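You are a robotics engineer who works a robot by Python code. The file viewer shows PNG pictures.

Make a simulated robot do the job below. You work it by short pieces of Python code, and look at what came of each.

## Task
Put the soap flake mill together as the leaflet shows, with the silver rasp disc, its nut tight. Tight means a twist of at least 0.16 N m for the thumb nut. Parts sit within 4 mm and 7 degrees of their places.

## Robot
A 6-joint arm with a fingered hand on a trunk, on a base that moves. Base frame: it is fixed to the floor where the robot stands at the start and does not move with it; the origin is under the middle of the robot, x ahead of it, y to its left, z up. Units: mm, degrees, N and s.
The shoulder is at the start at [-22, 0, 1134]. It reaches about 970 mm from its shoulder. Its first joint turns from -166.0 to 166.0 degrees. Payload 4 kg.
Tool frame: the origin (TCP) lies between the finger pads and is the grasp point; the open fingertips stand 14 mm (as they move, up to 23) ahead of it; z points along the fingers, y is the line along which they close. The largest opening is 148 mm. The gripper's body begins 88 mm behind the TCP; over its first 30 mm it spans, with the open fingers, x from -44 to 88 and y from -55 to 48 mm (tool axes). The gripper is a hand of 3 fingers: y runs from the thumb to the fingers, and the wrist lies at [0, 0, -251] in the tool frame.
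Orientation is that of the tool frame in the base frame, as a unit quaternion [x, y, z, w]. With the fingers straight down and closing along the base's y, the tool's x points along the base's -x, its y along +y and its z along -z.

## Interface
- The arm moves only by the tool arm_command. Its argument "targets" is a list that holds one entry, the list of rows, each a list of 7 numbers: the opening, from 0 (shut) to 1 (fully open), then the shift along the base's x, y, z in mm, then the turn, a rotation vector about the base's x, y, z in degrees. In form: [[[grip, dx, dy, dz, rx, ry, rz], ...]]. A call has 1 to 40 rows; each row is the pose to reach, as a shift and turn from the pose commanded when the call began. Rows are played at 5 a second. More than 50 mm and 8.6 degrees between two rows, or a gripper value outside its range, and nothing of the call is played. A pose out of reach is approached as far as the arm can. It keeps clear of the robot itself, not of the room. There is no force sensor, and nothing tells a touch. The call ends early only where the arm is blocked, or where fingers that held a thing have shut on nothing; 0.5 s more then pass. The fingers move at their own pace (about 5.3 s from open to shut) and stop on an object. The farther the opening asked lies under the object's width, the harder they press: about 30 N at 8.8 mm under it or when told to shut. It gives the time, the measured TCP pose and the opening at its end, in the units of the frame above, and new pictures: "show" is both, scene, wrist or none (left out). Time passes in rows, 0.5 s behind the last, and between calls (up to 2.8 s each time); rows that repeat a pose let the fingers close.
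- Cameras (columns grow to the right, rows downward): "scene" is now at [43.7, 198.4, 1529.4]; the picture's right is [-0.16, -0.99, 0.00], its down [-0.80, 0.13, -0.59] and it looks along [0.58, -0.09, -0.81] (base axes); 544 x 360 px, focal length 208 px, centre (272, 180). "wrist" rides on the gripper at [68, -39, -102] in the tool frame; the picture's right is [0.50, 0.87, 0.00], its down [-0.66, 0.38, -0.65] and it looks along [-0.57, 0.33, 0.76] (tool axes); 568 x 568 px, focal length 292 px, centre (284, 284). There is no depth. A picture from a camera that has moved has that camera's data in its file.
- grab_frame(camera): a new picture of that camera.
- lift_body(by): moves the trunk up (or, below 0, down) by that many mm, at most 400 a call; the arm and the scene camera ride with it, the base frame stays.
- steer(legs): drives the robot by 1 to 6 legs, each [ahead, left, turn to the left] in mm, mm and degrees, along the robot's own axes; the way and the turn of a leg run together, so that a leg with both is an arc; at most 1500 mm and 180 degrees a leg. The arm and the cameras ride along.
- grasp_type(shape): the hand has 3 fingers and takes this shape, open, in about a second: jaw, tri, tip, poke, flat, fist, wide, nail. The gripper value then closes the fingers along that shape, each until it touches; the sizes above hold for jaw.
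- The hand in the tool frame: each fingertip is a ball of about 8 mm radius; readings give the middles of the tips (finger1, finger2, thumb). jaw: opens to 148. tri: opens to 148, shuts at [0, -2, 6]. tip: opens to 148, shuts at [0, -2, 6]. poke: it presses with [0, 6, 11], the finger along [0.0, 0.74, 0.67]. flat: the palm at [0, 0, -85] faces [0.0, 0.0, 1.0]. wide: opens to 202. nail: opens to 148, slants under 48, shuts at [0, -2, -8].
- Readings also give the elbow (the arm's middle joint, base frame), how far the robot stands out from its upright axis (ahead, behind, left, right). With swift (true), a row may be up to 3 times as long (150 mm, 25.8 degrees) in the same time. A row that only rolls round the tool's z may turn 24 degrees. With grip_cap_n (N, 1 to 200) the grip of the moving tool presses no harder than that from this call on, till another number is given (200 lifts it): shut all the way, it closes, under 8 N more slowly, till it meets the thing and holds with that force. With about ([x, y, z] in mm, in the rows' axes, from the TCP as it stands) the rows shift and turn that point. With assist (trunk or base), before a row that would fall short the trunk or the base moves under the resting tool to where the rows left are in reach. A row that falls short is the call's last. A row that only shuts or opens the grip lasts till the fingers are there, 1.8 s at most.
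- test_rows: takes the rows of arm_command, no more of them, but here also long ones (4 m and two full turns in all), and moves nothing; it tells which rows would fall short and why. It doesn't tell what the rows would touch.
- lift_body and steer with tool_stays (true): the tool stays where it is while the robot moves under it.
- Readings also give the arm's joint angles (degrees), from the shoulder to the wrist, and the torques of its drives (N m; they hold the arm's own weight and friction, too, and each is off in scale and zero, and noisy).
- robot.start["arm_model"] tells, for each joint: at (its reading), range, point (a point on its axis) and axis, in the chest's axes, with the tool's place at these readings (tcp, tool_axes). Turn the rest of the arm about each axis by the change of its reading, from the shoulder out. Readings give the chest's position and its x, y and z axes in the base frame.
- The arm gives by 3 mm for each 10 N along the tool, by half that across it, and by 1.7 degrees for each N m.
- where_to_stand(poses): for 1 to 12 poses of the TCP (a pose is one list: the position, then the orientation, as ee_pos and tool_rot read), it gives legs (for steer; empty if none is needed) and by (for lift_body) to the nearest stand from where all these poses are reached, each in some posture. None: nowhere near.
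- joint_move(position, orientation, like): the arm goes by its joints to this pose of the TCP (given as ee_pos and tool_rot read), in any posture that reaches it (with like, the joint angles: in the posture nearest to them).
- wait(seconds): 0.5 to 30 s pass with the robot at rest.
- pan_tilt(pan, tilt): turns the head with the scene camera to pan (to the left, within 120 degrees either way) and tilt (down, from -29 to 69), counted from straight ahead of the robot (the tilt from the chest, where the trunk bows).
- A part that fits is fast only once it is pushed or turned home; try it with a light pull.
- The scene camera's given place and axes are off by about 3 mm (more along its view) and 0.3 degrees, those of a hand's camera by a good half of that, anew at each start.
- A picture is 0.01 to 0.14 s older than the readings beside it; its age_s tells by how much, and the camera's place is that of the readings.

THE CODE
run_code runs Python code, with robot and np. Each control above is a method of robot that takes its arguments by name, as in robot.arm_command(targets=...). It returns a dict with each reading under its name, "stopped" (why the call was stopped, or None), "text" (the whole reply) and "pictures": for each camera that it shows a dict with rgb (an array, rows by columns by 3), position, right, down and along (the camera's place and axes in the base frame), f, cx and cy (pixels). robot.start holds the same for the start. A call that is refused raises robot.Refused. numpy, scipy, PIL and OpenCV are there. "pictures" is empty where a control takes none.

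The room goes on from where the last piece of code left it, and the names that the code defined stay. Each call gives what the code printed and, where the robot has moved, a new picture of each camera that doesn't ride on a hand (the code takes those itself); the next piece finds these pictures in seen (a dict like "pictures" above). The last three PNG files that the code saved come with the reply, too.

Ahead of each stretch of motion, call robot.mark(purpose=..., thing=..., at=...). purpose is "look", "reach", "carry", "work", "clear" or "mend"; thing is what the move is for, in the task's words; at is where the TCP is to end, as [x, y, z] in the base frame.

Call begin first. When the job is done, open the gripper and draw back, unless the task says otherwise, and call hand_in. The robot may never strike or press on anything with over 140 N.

Request:
begin()

```text
The code runs in /workdir/runs/start0.
time_s: 0.0
ee_pos: [335.6, -83.7, 1128.2]
tool_rot: [0.0, 1.0, 0.0, -0.001]
grip_width: 148.2
shape: jaw
fingertips: [[71.1, 41.7, 6.1], [-71.0, 40.9, 6.0], [0.0, -82.4, 6.1]]
joint angles: [14.4, -6.0, 0.0, 117.1, 2.0, 62.1, -105.2]
joint torques: [0.95, -9.03, -0.53, -6.54, -0.08, -0.02, 0.02]
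elbow: [21.6, -1.3, 1506.0]
trunk travel left (down, up): [-283.0, 34.0]
robot x, y, heading: [1.3, -0.7, -0.1]
stands out: [418.0, 272.0, 345.0, 260.0]
chest position: [-51.7, 0.5, 1137.4]
chest axes: [[0.9924, 0.0, -0.1231], [0.0, 1.0, 0.0], [0.1231, 0.0, 0.9924]]
head pan, tilt: [-9.1, 54.1]
at 0 s; pictures: scene
```

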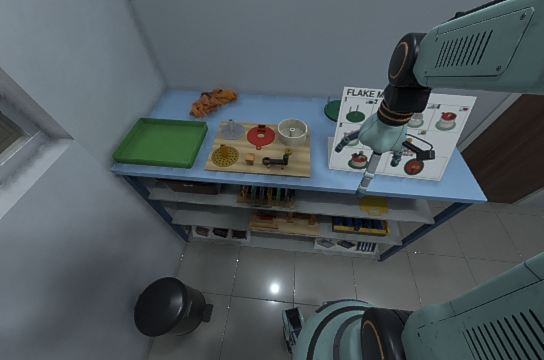

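```python
from PIL import Image
import cv2, json
print({k:v for k,v in robot.start.items() if k not in('pictures',)})
def save(p,name,box=None,s=2):
    im=Image.fromarray(p['rgb'] if isinstance(p,dict) else p)
    if box: im=im.crop(box)
    im=im.resize((int(im.width*s),int(im.height*s)),Image.LANCZOS); im.save(name)
s=robot.grab_frame(camera='scene'); w=robot.grab_frame(camera='wrist')
S0=s['pictures']['scene']; W0=w['pictures']['wrist']
print({k:v for k,v in S0.items() if k!='rgb'});print({k:v for k,v in W0.items() if k!='rgb'})
save(S0,'a.png',(180,80,340,190),7); save(S0,'b.png',(310,70,490,200),6); save(W0,'c.png',None,2)
```

```text
{'stopped': None, 'text': 'time_s: 0.0\nee_pos: [335.6, -83.7, 1128.2]\ntool_rot: [0.0, 1.0, 0.0, -0.001]\ngrip_width: 148.2\nshape: jaw\nfingertips: [[71.1, 41.7, 6.1], [-71.0, 40.9, 6.0], [0.0, -82.4, 6.1]]\njoint angles: [14.4, -6.0, 0.0, 117.1, 2.0, 62.1, -105.2]\njoint torques: [0.95, -9.03, -0.53, -6.54, -0.08, -0.02, 0.02]\nelbow: [21.6, -1.3, 1506.0]\ntrunk travel left (down, up): [-283.0, 34.0]\nrobot x, y, heading: [1.3, -0.7, -0.1]\nstands out: [418.0, 272.0, 345.0, 260.0]\nchest position: [-51.7, 0.5, 1137.4]\nchest axes: [[0.9924, 0.0, -0.1231], [0.0, 1.0, 0.0], [0.1231, 0.0, 0.9924]]\nhead pan, tilt: [-9.1, 54.1]', 'time_s': 0.0, 'ee_pos': [335.6, -83.7, 1128.2], 'tool_rot': [0.0, 1.0, 0.0, -0.001], 'grip_width': 148.2, 'shape': 'jaw', 'fingertips': [[71.1, 41.7, 6.1], [-71.0, 40.9, 6.0], [0.0, -82.4, 6.1]], 'joint angles': [14.4, -6.0, 0.0, 117.1, 2.0, 62.1, -105.2], 'joint torques': [0.95, -9.03, -0.53, -6.54, -0.08, -0.02, 0.02], 'elbow': [21.6, -1.3, 1506.0], 'trunk travel left (down, up)': [-283.0, 34.0], 'robot x, y, heading': [1.3, -0.7, -0.1], 'stands out': [418.0, 272.0, 345.0, 260.0], 'chest position': [-51.7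, 0.5, 1137.4], 'chest axes': [[0.9924, 0.0, -0.1231], [0.0, 1.0, 0.0], [0.1231, 0.0, 0.9924]], 'head pan, tilt': [-9.1, 54.1], 'arm_model': {'at': [14.38, -6.03, 0.0, 117.07, 1.98, 62.11, -105.2], 'range': [[-164.0, 164.0], [-84.0, 118.0], [0.0, 0.0], [2.0, 147.0], [-164.0, 164.0], [-115.0, 115.0], [-172.0, 172.0]], 'point': [[30.0, 0.0, -167.5], [30.0, 0.0, 0.0], [18.6, 2.9, 111.7], [28.5, 0.4, 376.3], [141.7, -28.6, 372.1], [354.2, -83.1, 287.7], [362.8, -83.1, 218.3]], 'axis': [[0.0, 0.0, -1.0], [0.2483, 0.9687, 0.0], [0.0, 0.0, 0.0], [0.2483, 0.9687, 0.0], [0.9041, -0.2318, -0.359], [0.2602, 0.965, 0.0322], [0.1233, -0.0001, -0.9924]], 'slides': [False, False, False, False, False, False, False], 'tcp': [385.1, -83.1, 39.0], 'tool_axes': [[-0.9924, 0.0, -0.1233], [0.0, 1.0, -0.0001], [0.1233, -0.0001, -0.9924]]}}
{'position': array([  43.7,  198.4, 1529.4]), 'right': array([-0.1584, -0.9874,  0.    ]), 'down': array([-0.8002,  0.1283, -0.5859]), 'along': array([ 0.5785, -0.0928, -0.8104]), 'f': 208.1, 'cx': 272.0, 'cy': 180.0, 'age_s': 0.098}
{'position': array([ 267.2, -122.4, 1231.3]), 'right': array([-0.5008,  0.8656,  0.0013]), 'down': array([0.6553, 0.3781, 0.654 ]), 'along': array([ 0.5655,  0.3284, -0.7565]), 'f': 291.8, 'cx': 284.0, 'cy': 284.0, 'age_s': 0.093}
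at 0 s; pictures: a.png, b.png, c.png
```

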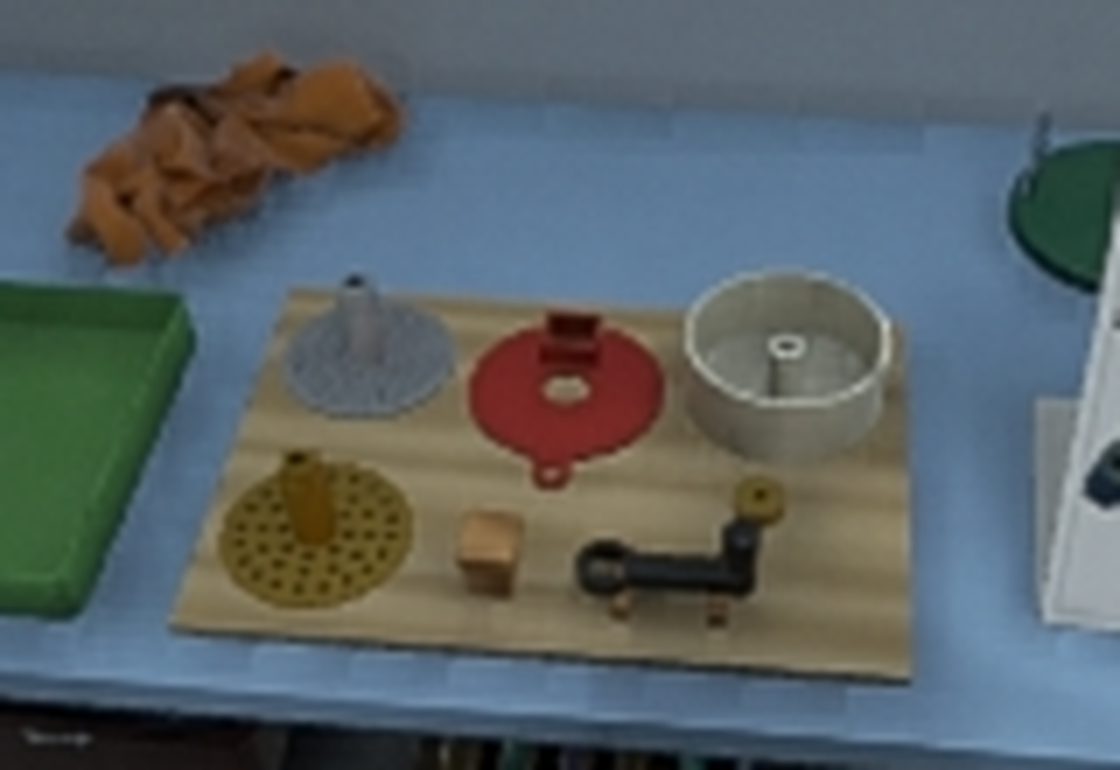

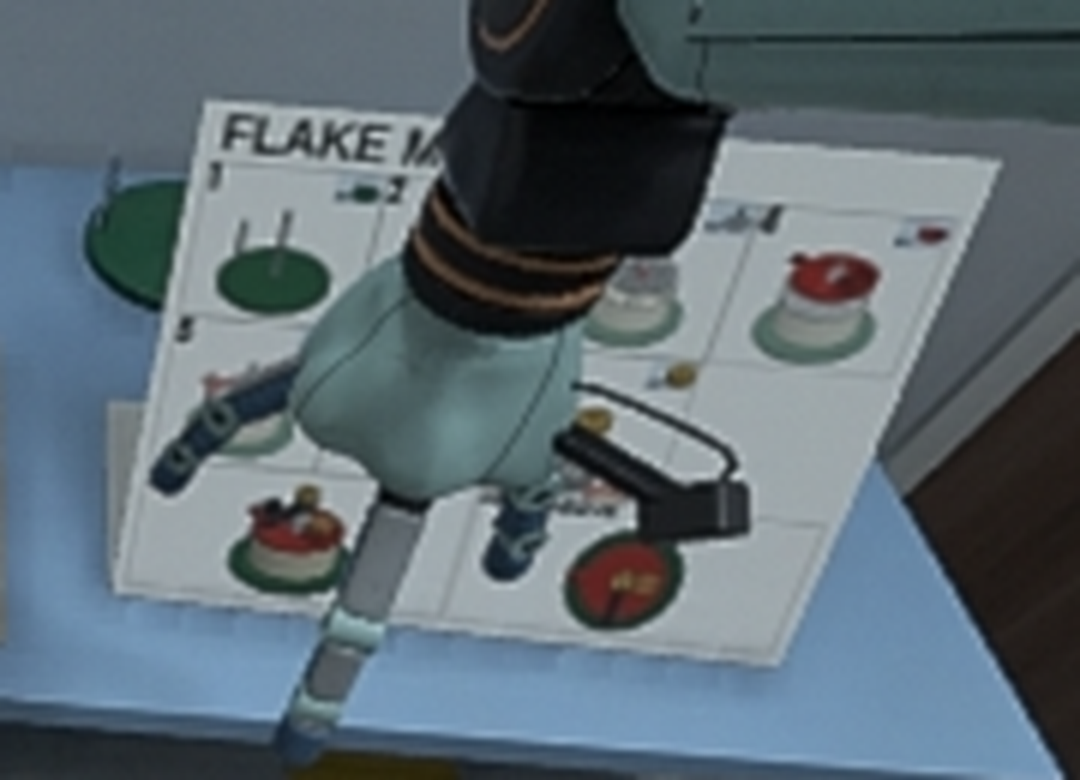

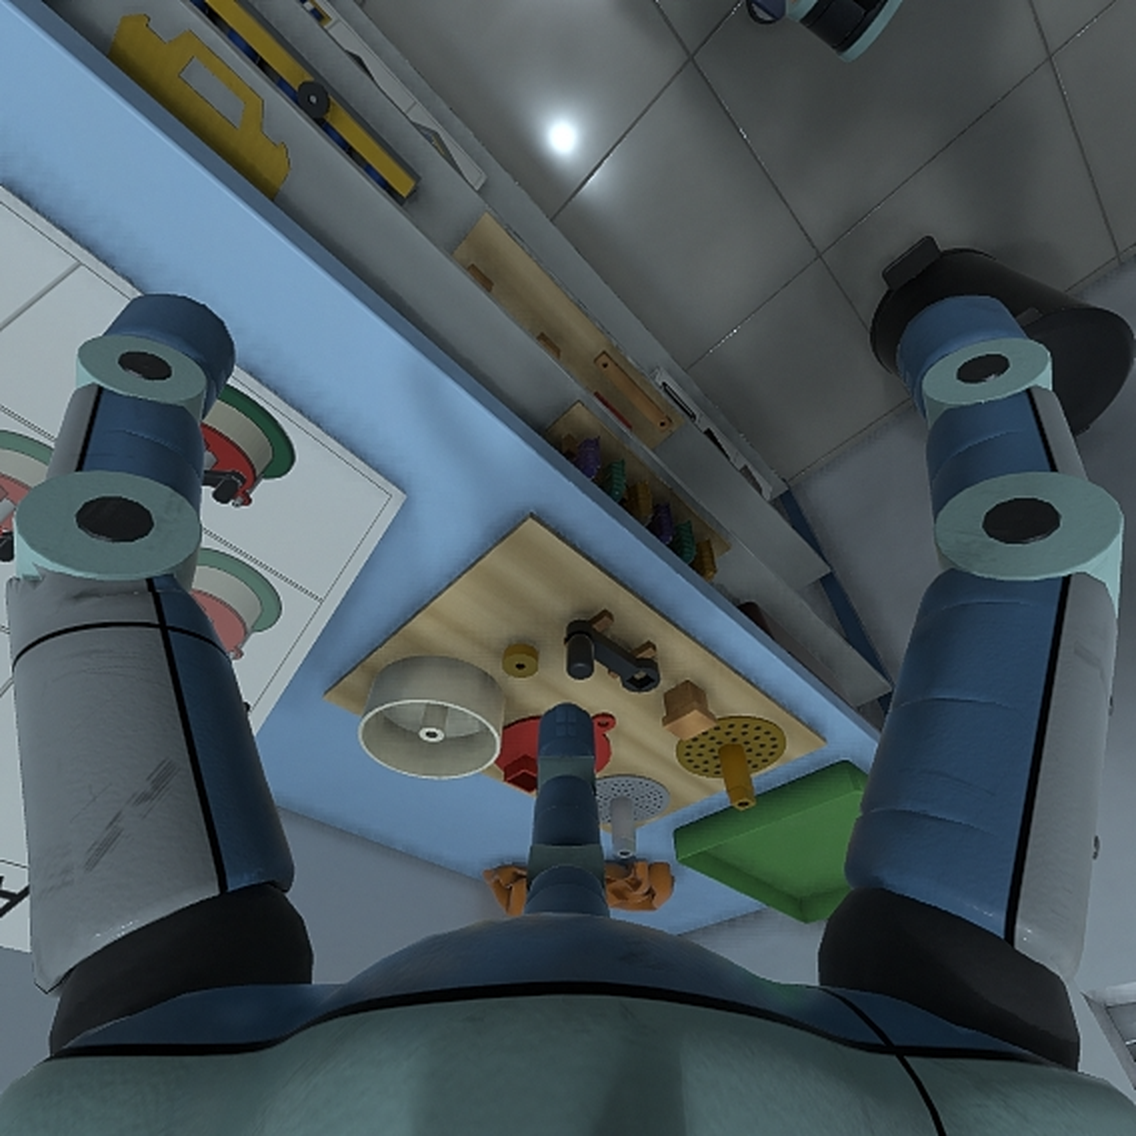

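```python
from scipy.spatial.transform import Rotation as Rot
from scipy.optimize import least_squares
np.set_printoptions(precision=2,suppress=True,linewidth=160)
def ray(p,u,v):
    d=np.array(p['along'])+np.array(p['right'])*(u-p['cx'])/p['f']+np.array(p['down'])*(v-p['cy'])/p['f']
    return np.array(p['position'],float),d/np.linalg.norm(d)
def onz(p,u,v,z):
    o,d=ray(p,u,v); return o+d*(z-o[2])/d[2]
def proj(p,X):
    X=np.asarray(X,float)-np.array(p['position'])
    z=X@np.array(p['along'])
    return np.stack([p['cx']+p['f']*(X@np.array(p['right']))/z,p['cy']+p['f']*(X@np.array(p['down']))/z],-1)
def tri(*obs):
    A=np.zeros((3,3));b=np.zeros(3);L=[]
    for p,u,v in obs:
        o,d=ray(p,u,v);M=np.eye(3)-np.outer(d,d);A+=M;b+=M@o;L.append((M,o))
    X=np.linalg.solve(A,b)
    return X,[round(float(np.linalg.norm(M@(X-o))),1) for M,o in L]
for n,(a,b,c,d) in dict(nr=(910,678,531,515),nl=(172,628,826,741),fr=(906,325,326,694),bowl_tube=(787,346,432,734),nut=(760,496,520,665),gold=(296,458,743,804),silver=(355,281,624,853),ear=(550,474,603,722),knob=(741,532,580,671)).items():
    print(n,tri((S0,180+a/7,80+b/7),(W0,c/2,d/2)))
print('leaf ll',tri((S0,310+114/6,70+592/6),(W0,406/2,495/2)))
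```

```text
nr (array([493.39, -21.75, 887.86]), [0.1, 0.1])
nl (array([594.79, 379.83, 887.72]), [1.1, 1.1])
fr (array([773.66, -94.45, 891.37]), [0.9, 0.9])
bowl_tube (array([722.01,   0.49, 931.83]), [0.5, 0.5])
nut (array([622.33,  36.77, 908.8 ]), [0.7, 0.7])
gold (array([651.35, 296.87, 952.48]), [1.0, 1.0])
silver (array([800.46, 257.75, 952.18]), [0.8, 0.8])
ear (array([675.24, 154.86, 893.57]), [1.1, 1.1])
knob (array([564.93,  61.63, 944.97]), [1.3, 1.3])
leaf ll (array([ 519.69, -105.81,  890.12]), [0.6, 0.6])
at 0 s; pictures: none, as the robot has not moved
```

```python
for n,(u,v,z) in dict(tl=(111,170,880),tr=(487,199,880),bl=(168,90,880),back=(320,98,880),gl=(324,110,892),gfar=(341,100,892),gnear=(337,121,884),pin_b=(327,106,892),leg_l=(188,242,0),leg_r=(379,260,0),wheel=(292,310,50),base=(335,299,250),bin=(212,305,0),leaf_lr=(439.5,181,890)).items(): print(n,onz(S0,u,v,z))
for z in (1000,1050,1100,1150): print(z,onz(S0,344.3,86.7,z),onz(S0,477,97,z))
save(S0,'a.png',None,2.5)
save(W0,'b.png',(150,240,430,450),4.5)
```

```text
tl [657.62 750.43 880.  ]
tr [ 300.63 -629.4   880.  ]
bl [1213.93  600.83  880.  ]
back [1004.33 -217.45  880.  ]
gl [ 883.52 -199.32  892.  ]
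gfar [ 951.72 -313.03  892.  ]
gnear [ 800.9  -239.95  884.  ]
pin_b [ 913.09 -224.44  892.  ]
leg_l [671.06 732.53  -0.  ]
leg_r [ 323.45 -615.56   -0.  ]
wheel [123.42  63.15  50.  ]
base [ 125.19 -157.19  250.  ]
bin [232.53 552.29   0.  ]
leaf_lr [ 395.28 -498.97  890.  ]
1000 [ 896.43 -278.47 1000.  ] [ 724.47 -826.65 1000.  ]
1050 [ 815.89 -233.44 1050.  ] [ 660.18 -729.84 1050.  ]
1100 [ 735.35 -188.4  1100.  ] [ 595.88 -633.02 1100.  ]
1150 [ 654.82 -143.36 1150.  ] [ 531.58 -536.21 1150.  ]
at 0 s; pictures: a.png, b.png
```

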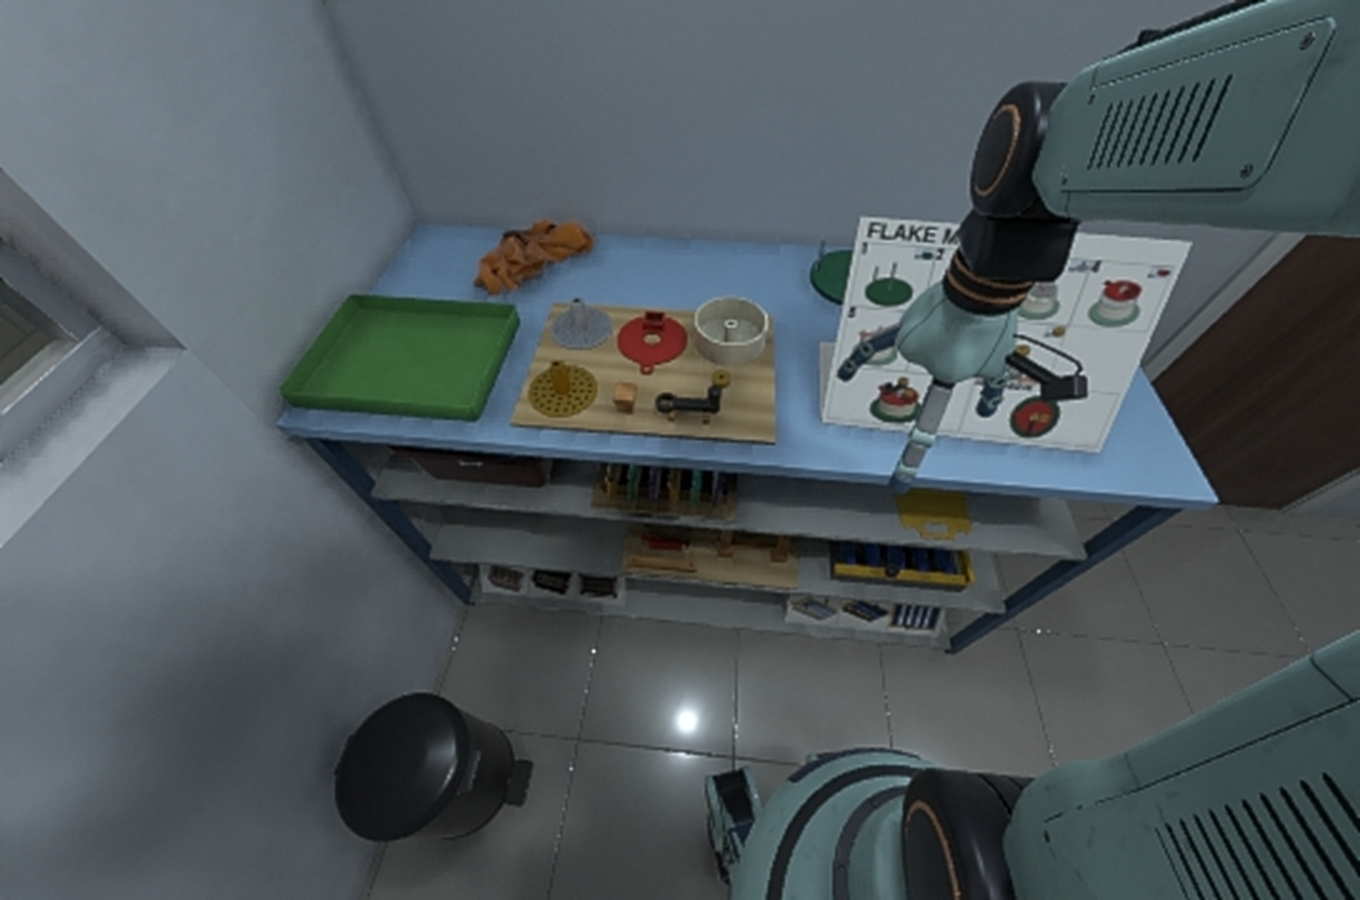

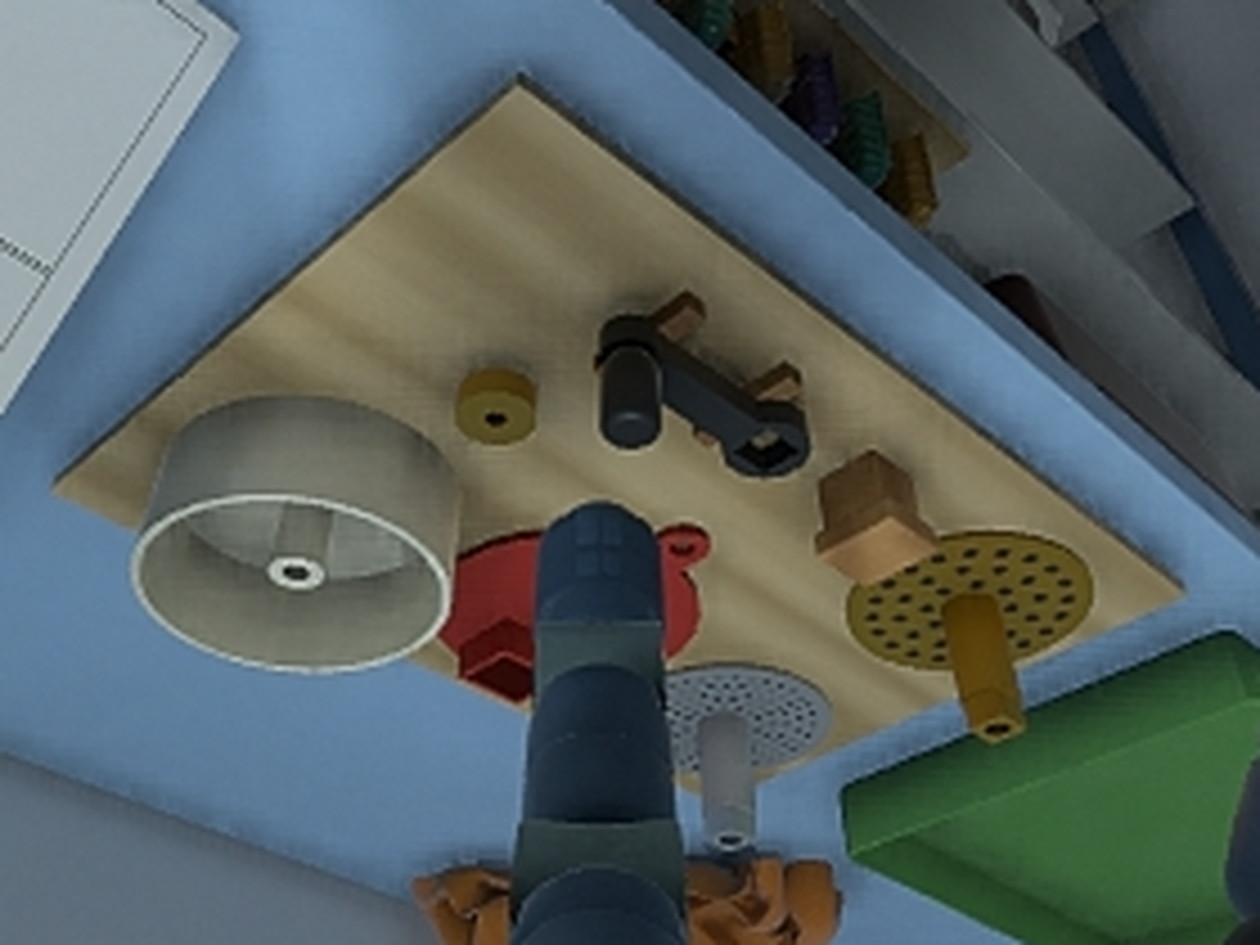

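```python
def Rdown(yaw):  # yaw 0: start orientation
    return Rot.from_euler('z',yaw,degrees=True)*Rot.from_quat([0,1,0,0])
def P7(p,R): return [float(x) for x in p]+[float(x) for x in R.as_quat()]
r=robot.where_to_stand(poses=[P7([860,-280,925],Rdown(0)),P7([860,-280,1080],Rdown(0)),P7([800,258,930],Rdown(0)),P7([570,100,910],Rdown(0))]); print(r['text'])
r=robot.where_to_stand(poses=[P7([860,-280,925],Rdown(0)),P7([860,-280,1080],Rdown(0))]); print(r['text'])
save(S0,'a.png',(250,280,420,360),7); save(W0,'b.png',(340,0,480,70),8)
for z in (0,200,400,600,800): print(z,onz(W0,425,30,z),onz(S0,292,310,z),onz(W0,284,0,z),onz(W0,568,0,z))
```

```text
legs: None
by: None
legs: None
by: None
0 [ 37.78 265.57   0.  ] [126.11  58.58   0.  ] [ 203.31 -157.4     0.  ] [-227.97  587.91    0.  ]
200 [ 75.05 202.55 200.  ] [115.34  76.87 200.  ] [ 213.69 -151.71  200.  ] [-147.54  472.53  200.  ]
400 [112.31 139.54 400.  ] [104.56  95.15 400.  ] [ 224.06 -146.03  400.  ] [-67.11 357.16 400.  ]
600 [149.58  76.52 600.  ] [ 93.78 113.43 600.  ] [ 234.44 -140.34  600.  ] [ 13.32 241.78 600.  ]
800 [186.84  13.5  800.  ] [ 83.   131.72 800.  ] [ 244.82 -134.66  800.  ] [ 93.75 126.41 800.  ]
at 0 s; pictures: scene, a.png, b.png
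```

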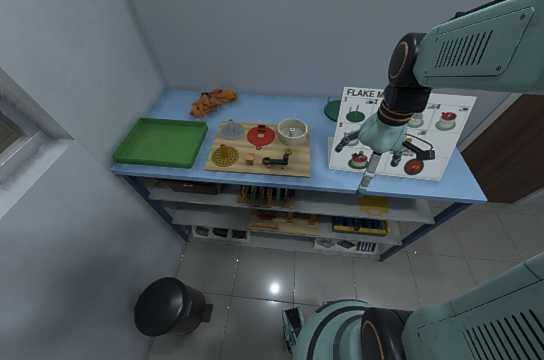

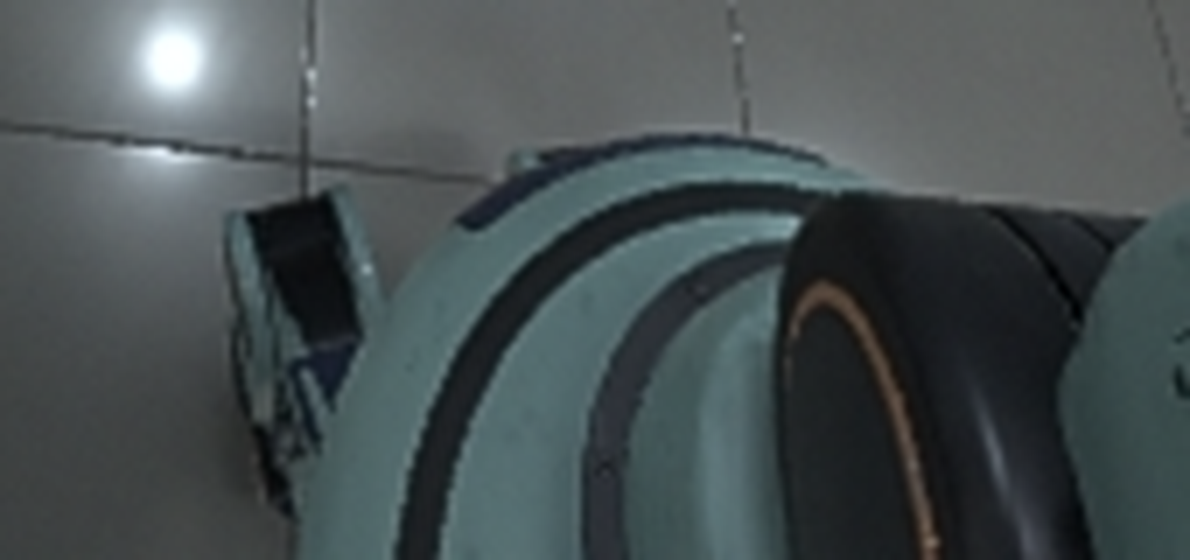

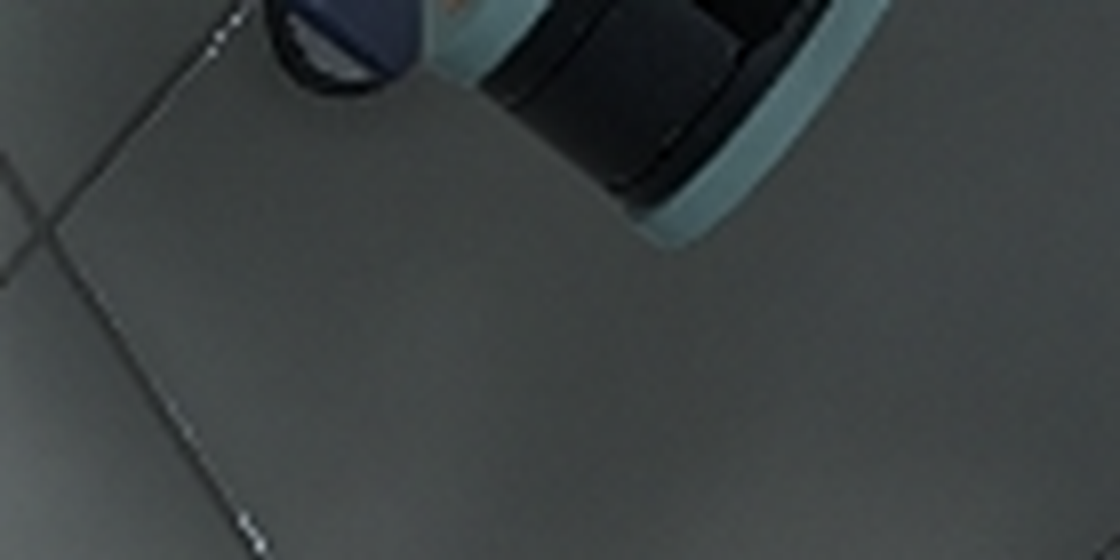

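```python
for p in ([860,-280,925],[860,-280,960],[860,-280,1000],[860,-280,1040],[860,-280,1080],[800,-260,960],[800,258,930],[722,0,940],[570,100,910]):
    for yaw in (0,-90):
        r=robot.where_to_stand(poses=[P7(p,Rdown(yaw))]); print(p,yaw,r['text'].replace('\n',' | '))
r=robot.test_rows(targets=[[[1,860-335.6,-280+83.7,960-1128,0,0,0]]]); print(r['text'])
```

```text
[860, -280, 925] 0 legs: None | by: None
[860, -280, 925] -90 legs: None | by: None
[860, -280, 960] 0 legs: None | by: None
[860, -280, 960] -90 legs: None | by: None
[860, -280, 1000] 0 legs: None | by: None
[860, -280, 1000] -90 legs: None | by: None
[860, -280, 1040] 0 legs: None | by: None
[860, -280, 1040] -90 legs: None | by: None
[860, -280, 1080] 0 legs: None | by: None
[860, -280, 1080] -90 legs: None | by: None
[800, -260, 960] 0 legs: [[150.0, -75.0, 0.0], [0.0, 0.0, 60.0]] | by: 0.0
[800, -260, 960] -90 legs: [[150.0, -75.0, 0.0], [0.0, 0.0, 60.0]] | by: 0.0
[800, 258, 930] 0 legs: [[225.0, 225.0, 0.0]] | by: 0.0
[800, 258, 930] -90 legs: [[225.0, 225.0, 0.0]] | by: 0.0
[722, 0, 940] 0 legs: [[225.0, 150.0, 0.0]] | by: 0.0
[722, 0, 940] -90 legs: [[225.0, 150.0, 0.0]] | by: 0.0
[570, 100, 910] 0 legs: [[75.0, 0.0, 0.0]] | by: 0.0
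[570, 100, 910] -90 legs: [[75.0, 0.0, 0.0]] | by: 0.0
would fall short: row 1 (row 1: the arm is stretched; short by 225.0 mm and 0.0 degrees; no clear posture reaches the last pose from here; it does with the base 300.0 mm ahead and 0.0 to the left; with assist the robot looks for a place from which the rows are in reach)
fingertips at the last pose, as now bent (base frame): [[789.0, -238.0, 955.0], [931.0, -238.0, 955.0], [860.0, -361.0, 955.0]]
at 0 s; pictures: scene
```

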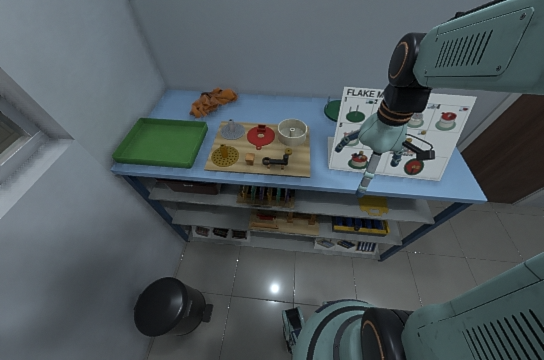

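```python
from scipy.spatial.transform import Slerp
ST={'p':np.array(robot.start['ee_pos'],float),'R':Rot.from_quat(robot.start['tool_rot']),'g':1.0,'last':robot.start}
def sync(r):
    ST['p']=np.array(r['ee_pos'],float);ST['R']=Rot.from_quat(r['tool_rot']);ST['last']=r
def yaw_of(R):
    e=(R*Rot.from_quat([0,1,0,0]).inv()).as_euler('ZYX',degrees=True);return e
def brief(r):
    print('t',r['time_s'],'stop',r['stopped'],'pos',r['ee_pos'],'ypr',yaw_of(Rot.from_quat(r['tool_rot'])),'w',r['grip_width'])
    print('  tips',r['fingertips']);print('  q',r['joint angles'],'tau',r['joint torques'],'elbow',r['elbow'])
def plan(wps,v=40,w=8,ease=True):
    # wps: list of (pos,R,grip[,v]); returns absolute poses, one per row
    p0,R0,g0=ST['p'],ST['R'],ST['g'];out=[]
    for k,wp in enumerate(wps):
        p1=p0 if wp[0] is None else np.array(wp[0],float);R1=R0 if wp[1] is None else wp[1];g1=g0 if wp[2] is None else wp[2]
        vv=wp[3] if len(wp)>3 else v
        rv=(R1*R0.inv()).as_rotvec(degrees=True)
        n=int(max(1,np.ceil(np.linalg.norm(p1-p0)/vv-1e-6),np.ceil(np.linalg.norm(rv)/w-1e-6)))
        for i in range(1,n+1):
            s=i/n
            out.append((p0+(p1-p0)*s,Rot.from_rotvec(rv*s,degrees=True)*R0,g0+(g1-g0)*s))
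        p0,R0,g0=p1,R1,g1
    return out
def rows_of(poses):
    rows=[];prev=np.zeros(3)
    for p,R,g in poses:
        rv=(R*ST['R'].inv()).as_rotvec(degrees=True);a=np.linalg.norm(rv)
        if a>1e-6:
            alt=rv*(a-360)/a
            if np.linalg.norm(alt-prev)<np.linalg.norm(rv-prev): rv=alt
        prev=rv
        rows.append([float(np.clip(g,0,1))]+[float(x) for x in p-ST['p']]+[float(x) for x in rv])
    return rows
def test(poses):
    r=robot.test_rows(targets=[rows_of(poses)]);print(r['text']);return r
def play(poses,show='both',quiet=False,**kw):
    r=robot.arm_command(targets=[rows_of(poses)],**({'show':show} if show else {}),**kw)
    ST['p'],ST['R'],ST['g']=poses[-1];ST['last']=r
    if r['stopped'] or 'short' in r['text']:
        print('!!',r['text']);sync(r)
    elif not quiet: brief(r)
    return r
ps=plan([([400,-200,1250],Rdown(-52),1)],v=25,w=7)
t=test(ps)
if 'would fall short' not in t['text']:
    robot.mark(purpose='look',thing='leaflet',at=[400,-200,1250])
    r=play(ps);W1=r['pictures']['wrist'];S1=r['pictures']['scene']
    save(W1['rgb'][::-1,::-1].copy(),'a.png',None,2.4); print(r['stands out'])
```

```text
every row is in reach
fingertips at the last pose, as now bent (base frame): [[388.0, -118.0, 1245.0], [476.0, -230.0, 1245.0], [335.0, -250.0, 1245.0]]
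t 2.1 stop None pos [400.7, -201.2, 1253.0] ypr [-52.05   0.05  -0.15] w 148.2
  tips [[71.1, 41.7, 6.1], [-71.0, 40.9, 6.0], [0.0, -82.4, 6.1]]
  q [28.2, 6.4, 0.0, 81.7, 3.3, 85.8, -66.2] tau [0.86, -13.97, -0.38, -6.8, -0.18, -0.13, -0.03] elbow [90.4, -39.5, 1491.1]
[487.0, 272.0, 345.0, 263.0]
at 2 s; pictures: scene, a.png
```

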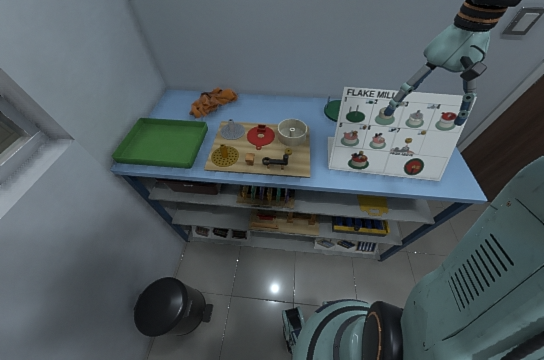

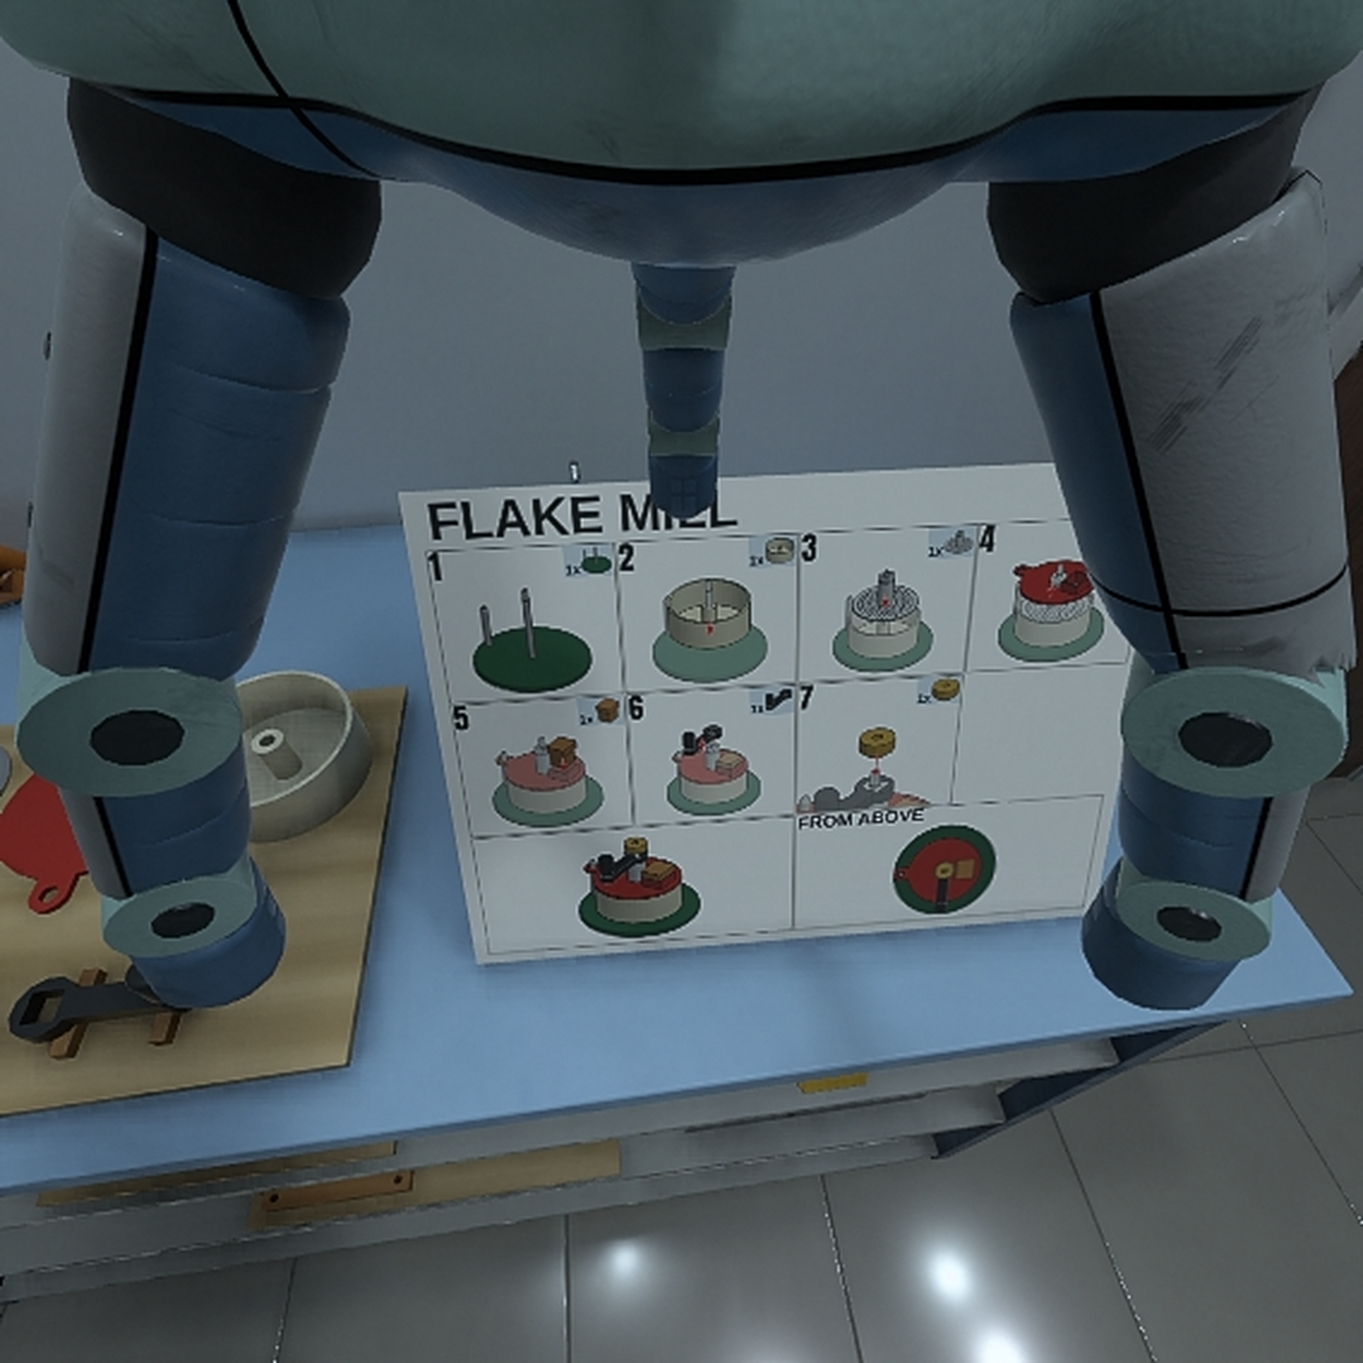

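```python
def avg(cam,n=6):
    ps=[robot.grab_frame(camera=cam)['pictures'][cam] for _ in range(n)]
    p=dict(ps[-1]);p['rgb']=np.mean([q['rgb'].astype(float) for q in ps],0).round().astype(np.uint8)
    p['diff']=float(np.abs(ps[0]['rgb'].astype(float)-ps[-1]['rgb']).mean());return p
def flip(p):
    q=dict(p);q['rgb']=p['rgb'][::-1,::-1].copy();q['right']=-np.array(p['right']);q['down']=-np.array(p['down']);return q
W1=flip(avg('wrist'));print(W1['diff'])
save(W1,'a.png',(175,210,335,350),8);save(W1,'b.png',(325,210,485,350),8);save(W1,'c.png',(230,335,430,400),7)
print(tri((S0,344.3,86.7),(W1,399/2.4,492/2.4)))
for pp in ([[860,-280,925]],[[860,-280,925],[860,-280,1080]],[[860,-280,925],[860,-280,1080],[800,258,930],[570,100,910]]):
    r=robot.where_to_stand(poses=[P7(p,Rdown(0)) for p in pp]); print(r['text'])
```

```text
2.7571342078291345
(array([ 671.03, -152.16, 1141.04]), [0.9, 0.9])
legs: None
by: None
legs: None
by: None
legs: None
by: None
at 2 s; pictures: scene, a.png, b.png, c.png
```

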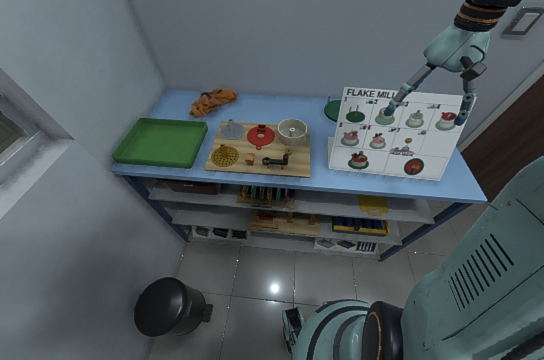

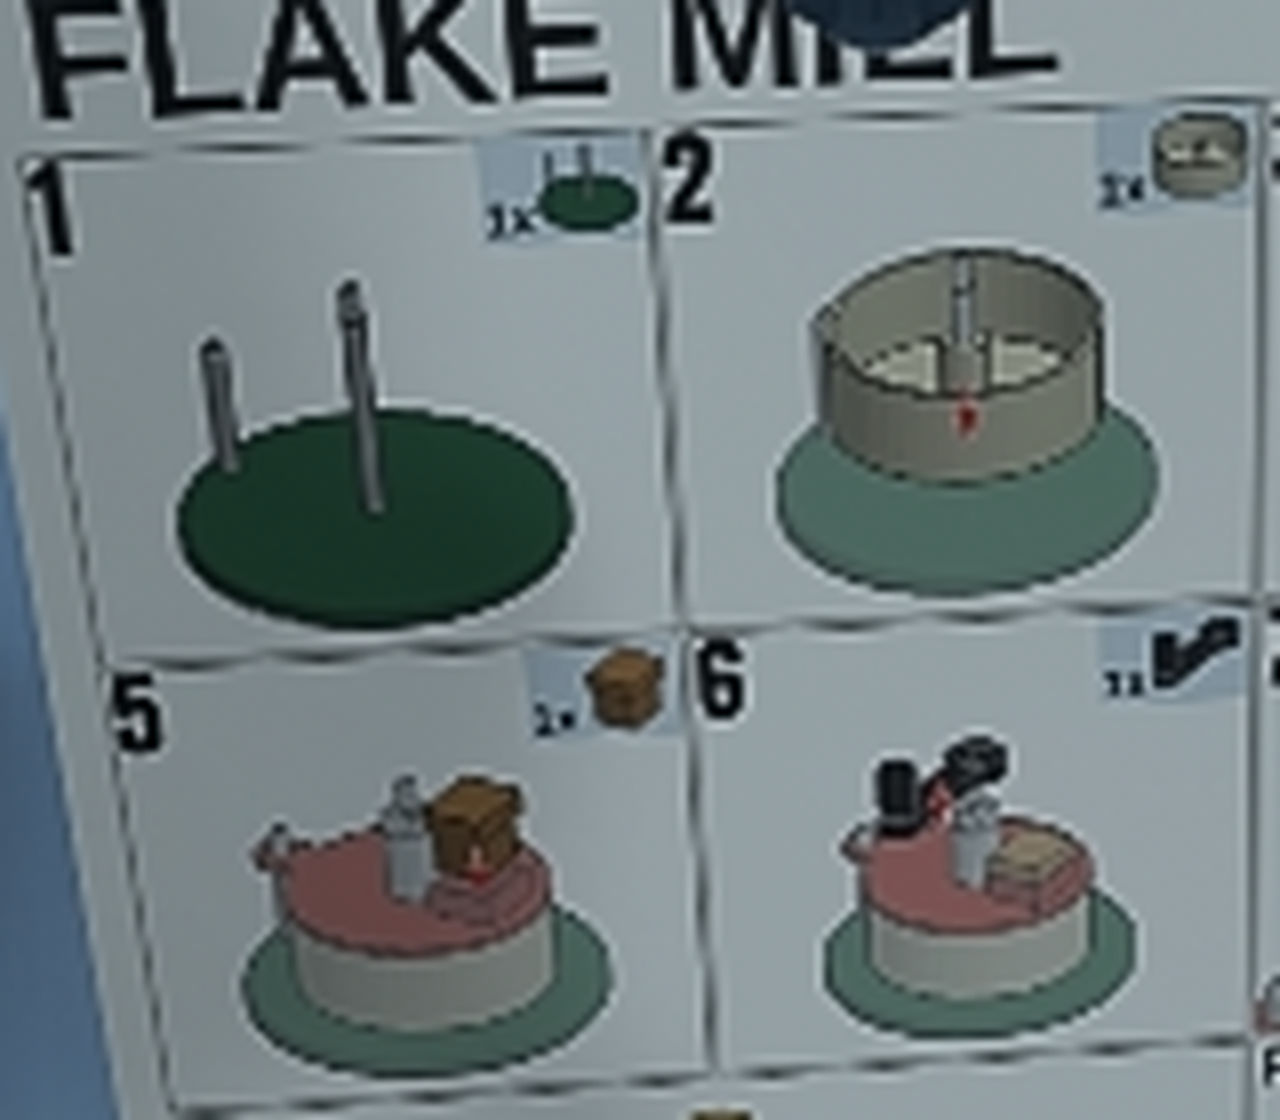

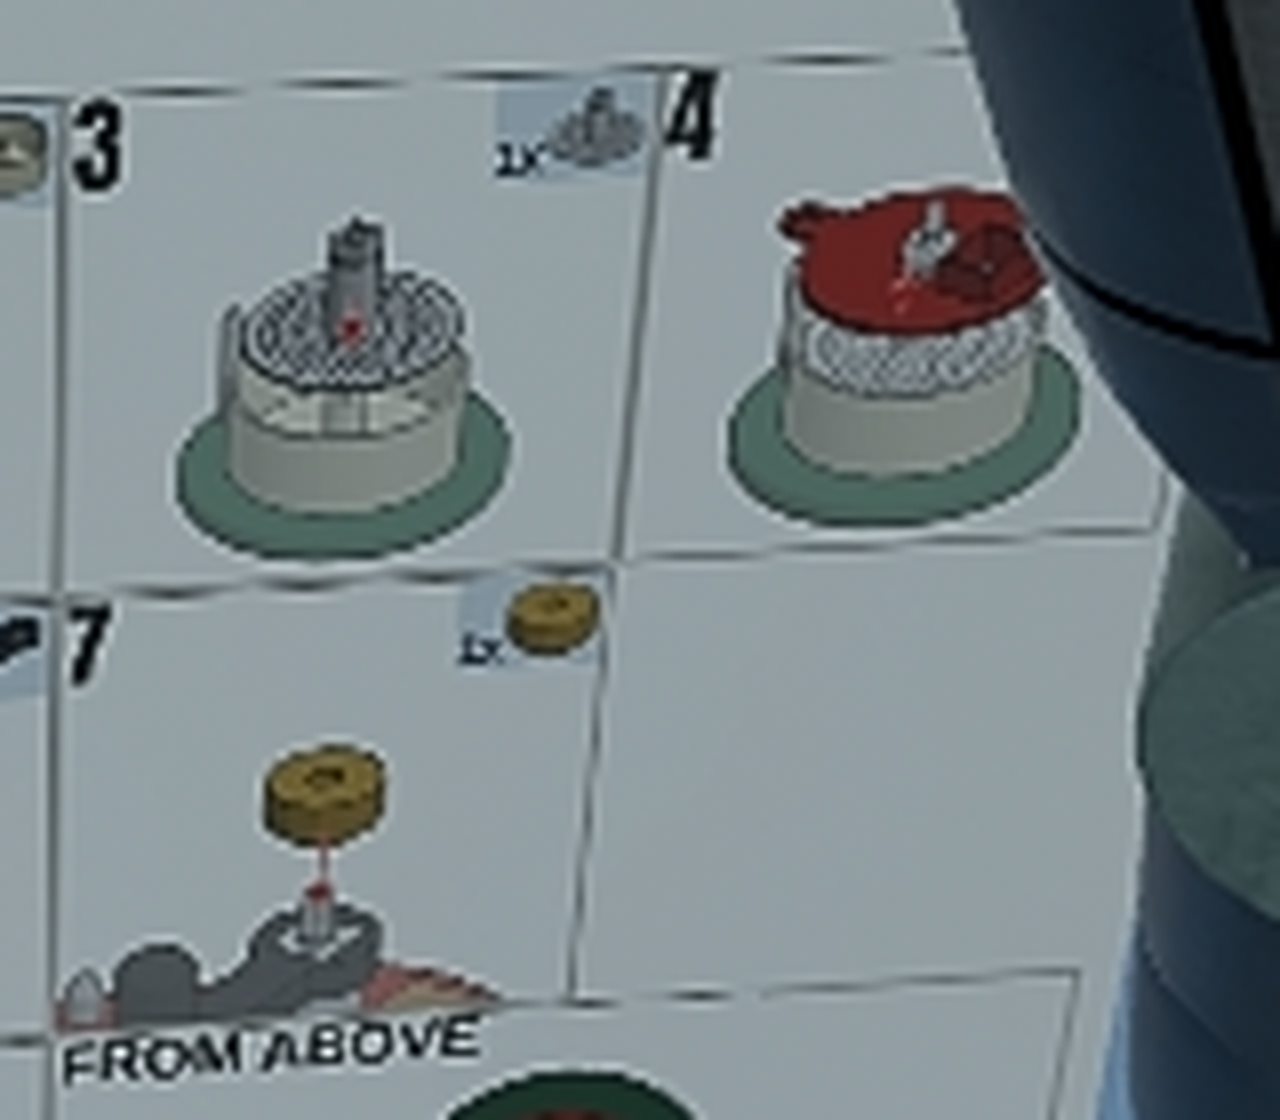

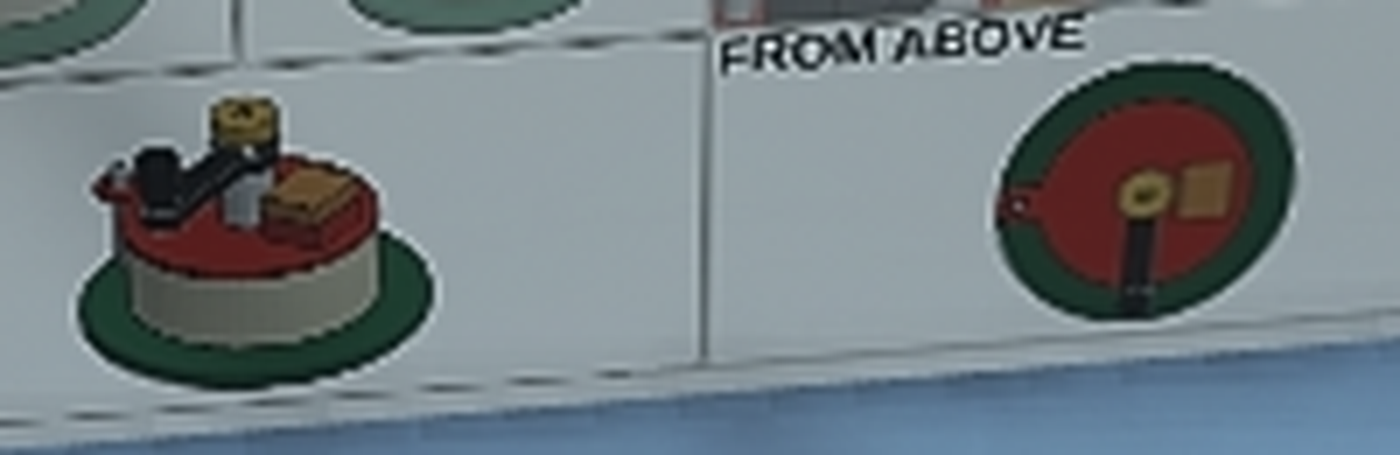

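```python
S1=avg('scene',10)
save(S1,'a.png',(305,80,365,135),16)
n=np.array([0.968,-0.2505]);t=np.array([0.2505,0.968])
for z in (980,1000,1020,1040): print(onz(W1,574/2.4,463/2.4,z))
for tt in (-60,150,400):
    for nn in (820,850,880,910,940):
        p=n*nn+t*tt
        r=robot.where_to_stand(poses=[P7([p[0],p[1],960],Rdown(0))]);L=r.get('legs')
        print(tt,nn,p,L,r.get('by'), None if not L else round(float(np.array(L[0][:2])@n)))
```

```text
[ 921.02 -300.18  980.  ]
[ 889.23 -293.25 1000.  ]
[ 857.43 -286.33 1020.  ]
[ 825.63 -279.41 1040.  ]
-60 820 [ 778.73 -263.49] [[150.0, -75.0, 0.0]] 0.0 164
-60 850 [ 807.77 -271.  ] [[150.0, -75.0, 0.0], [0.0, 0.0, 90.0]] 0.0 164
-60 880 [ 836.81 -278.52] None None None
-60 910 [ 865.85 -286.04] None None None
-60 940 [ 894.89 -293.55] None None None
150 820 [831.34 -60.21] [[225.0, 150.0, 0.0]] 0.0 180
150 850 [860.38 -67.73] [[225.0, 150.0, 0.0], [0.0, 0.0, 60.0]] 0.0 180
150 880 [889.41 -75.24] None None None
150 910 [918.46 -82.76] None None None
150 940 [947.5  -90.27] None None None
400 820 [893.96 181.79] [[225.0, 150.0, 0.0], [0.0, 0.0, -60.0]] 0.0 180
400 850 [923.   174.27] None None None
400 880 [952.04 166.76] None None None
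400 910 [981.08 159.24] None None None
400 940 [1010.12  151.73] None None None
at 2 s; pictures: scene, a.png
```

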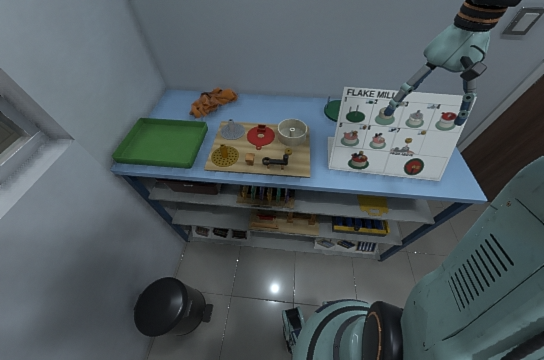

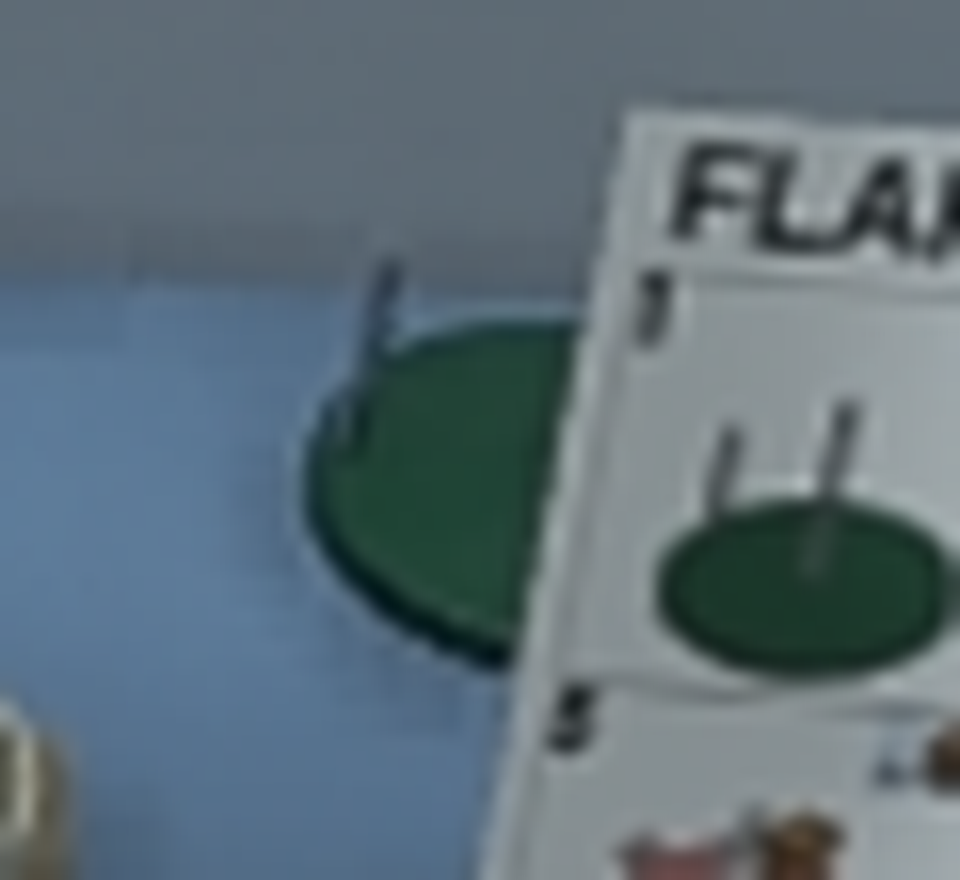

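```python
robot.mark(purpose='look',thing='room between the robot base and the table',at=[400,-200,1250])
r=robot.pan_tilt(pan=-9,tilt=69);print(r['text'])
S2=avg('scene',6);save(S2,'a.png',None,2.5)
```

```text
time_s: 3.3
ee_pos: [400.5, -200.9, 1252.7]
tool_rot: [0.438, 0.899, -0.001, 0.0]
grip_width: 148.2
shape: jaw
fingertips: [[71.1, 41.7, 6.1], [-71.0, 40.9, 6.0], [0.0, -82.4, 6.1]]
joint angles: [28.1, 6.3, 0.0, 81.8, 3.3, 85.7, -66.3]
joint torques: [1.08, -13.15, -0.42, -7.09, -0.09, -0.07, 0.01]
elbow: [94.2, -35.2, 1487.9]
trunk travel left (down, up): [-283.0, 34.0]
robot x, y, heading: [1.3, -0.7, -0.1]
stands out: [487.0, 272.0, 341.0, 263.0]
chest position: [-51.6, 0.5, 1137.4]
chest axes: [[0.9924, 0.0, -0.1231], [0.0, 1.0, 0.0], [0.1231, 0.0, 0.9924]]
head pan, tilt: [-8.9, 68.8]
at 3 s; pictures: scene, a.png
```

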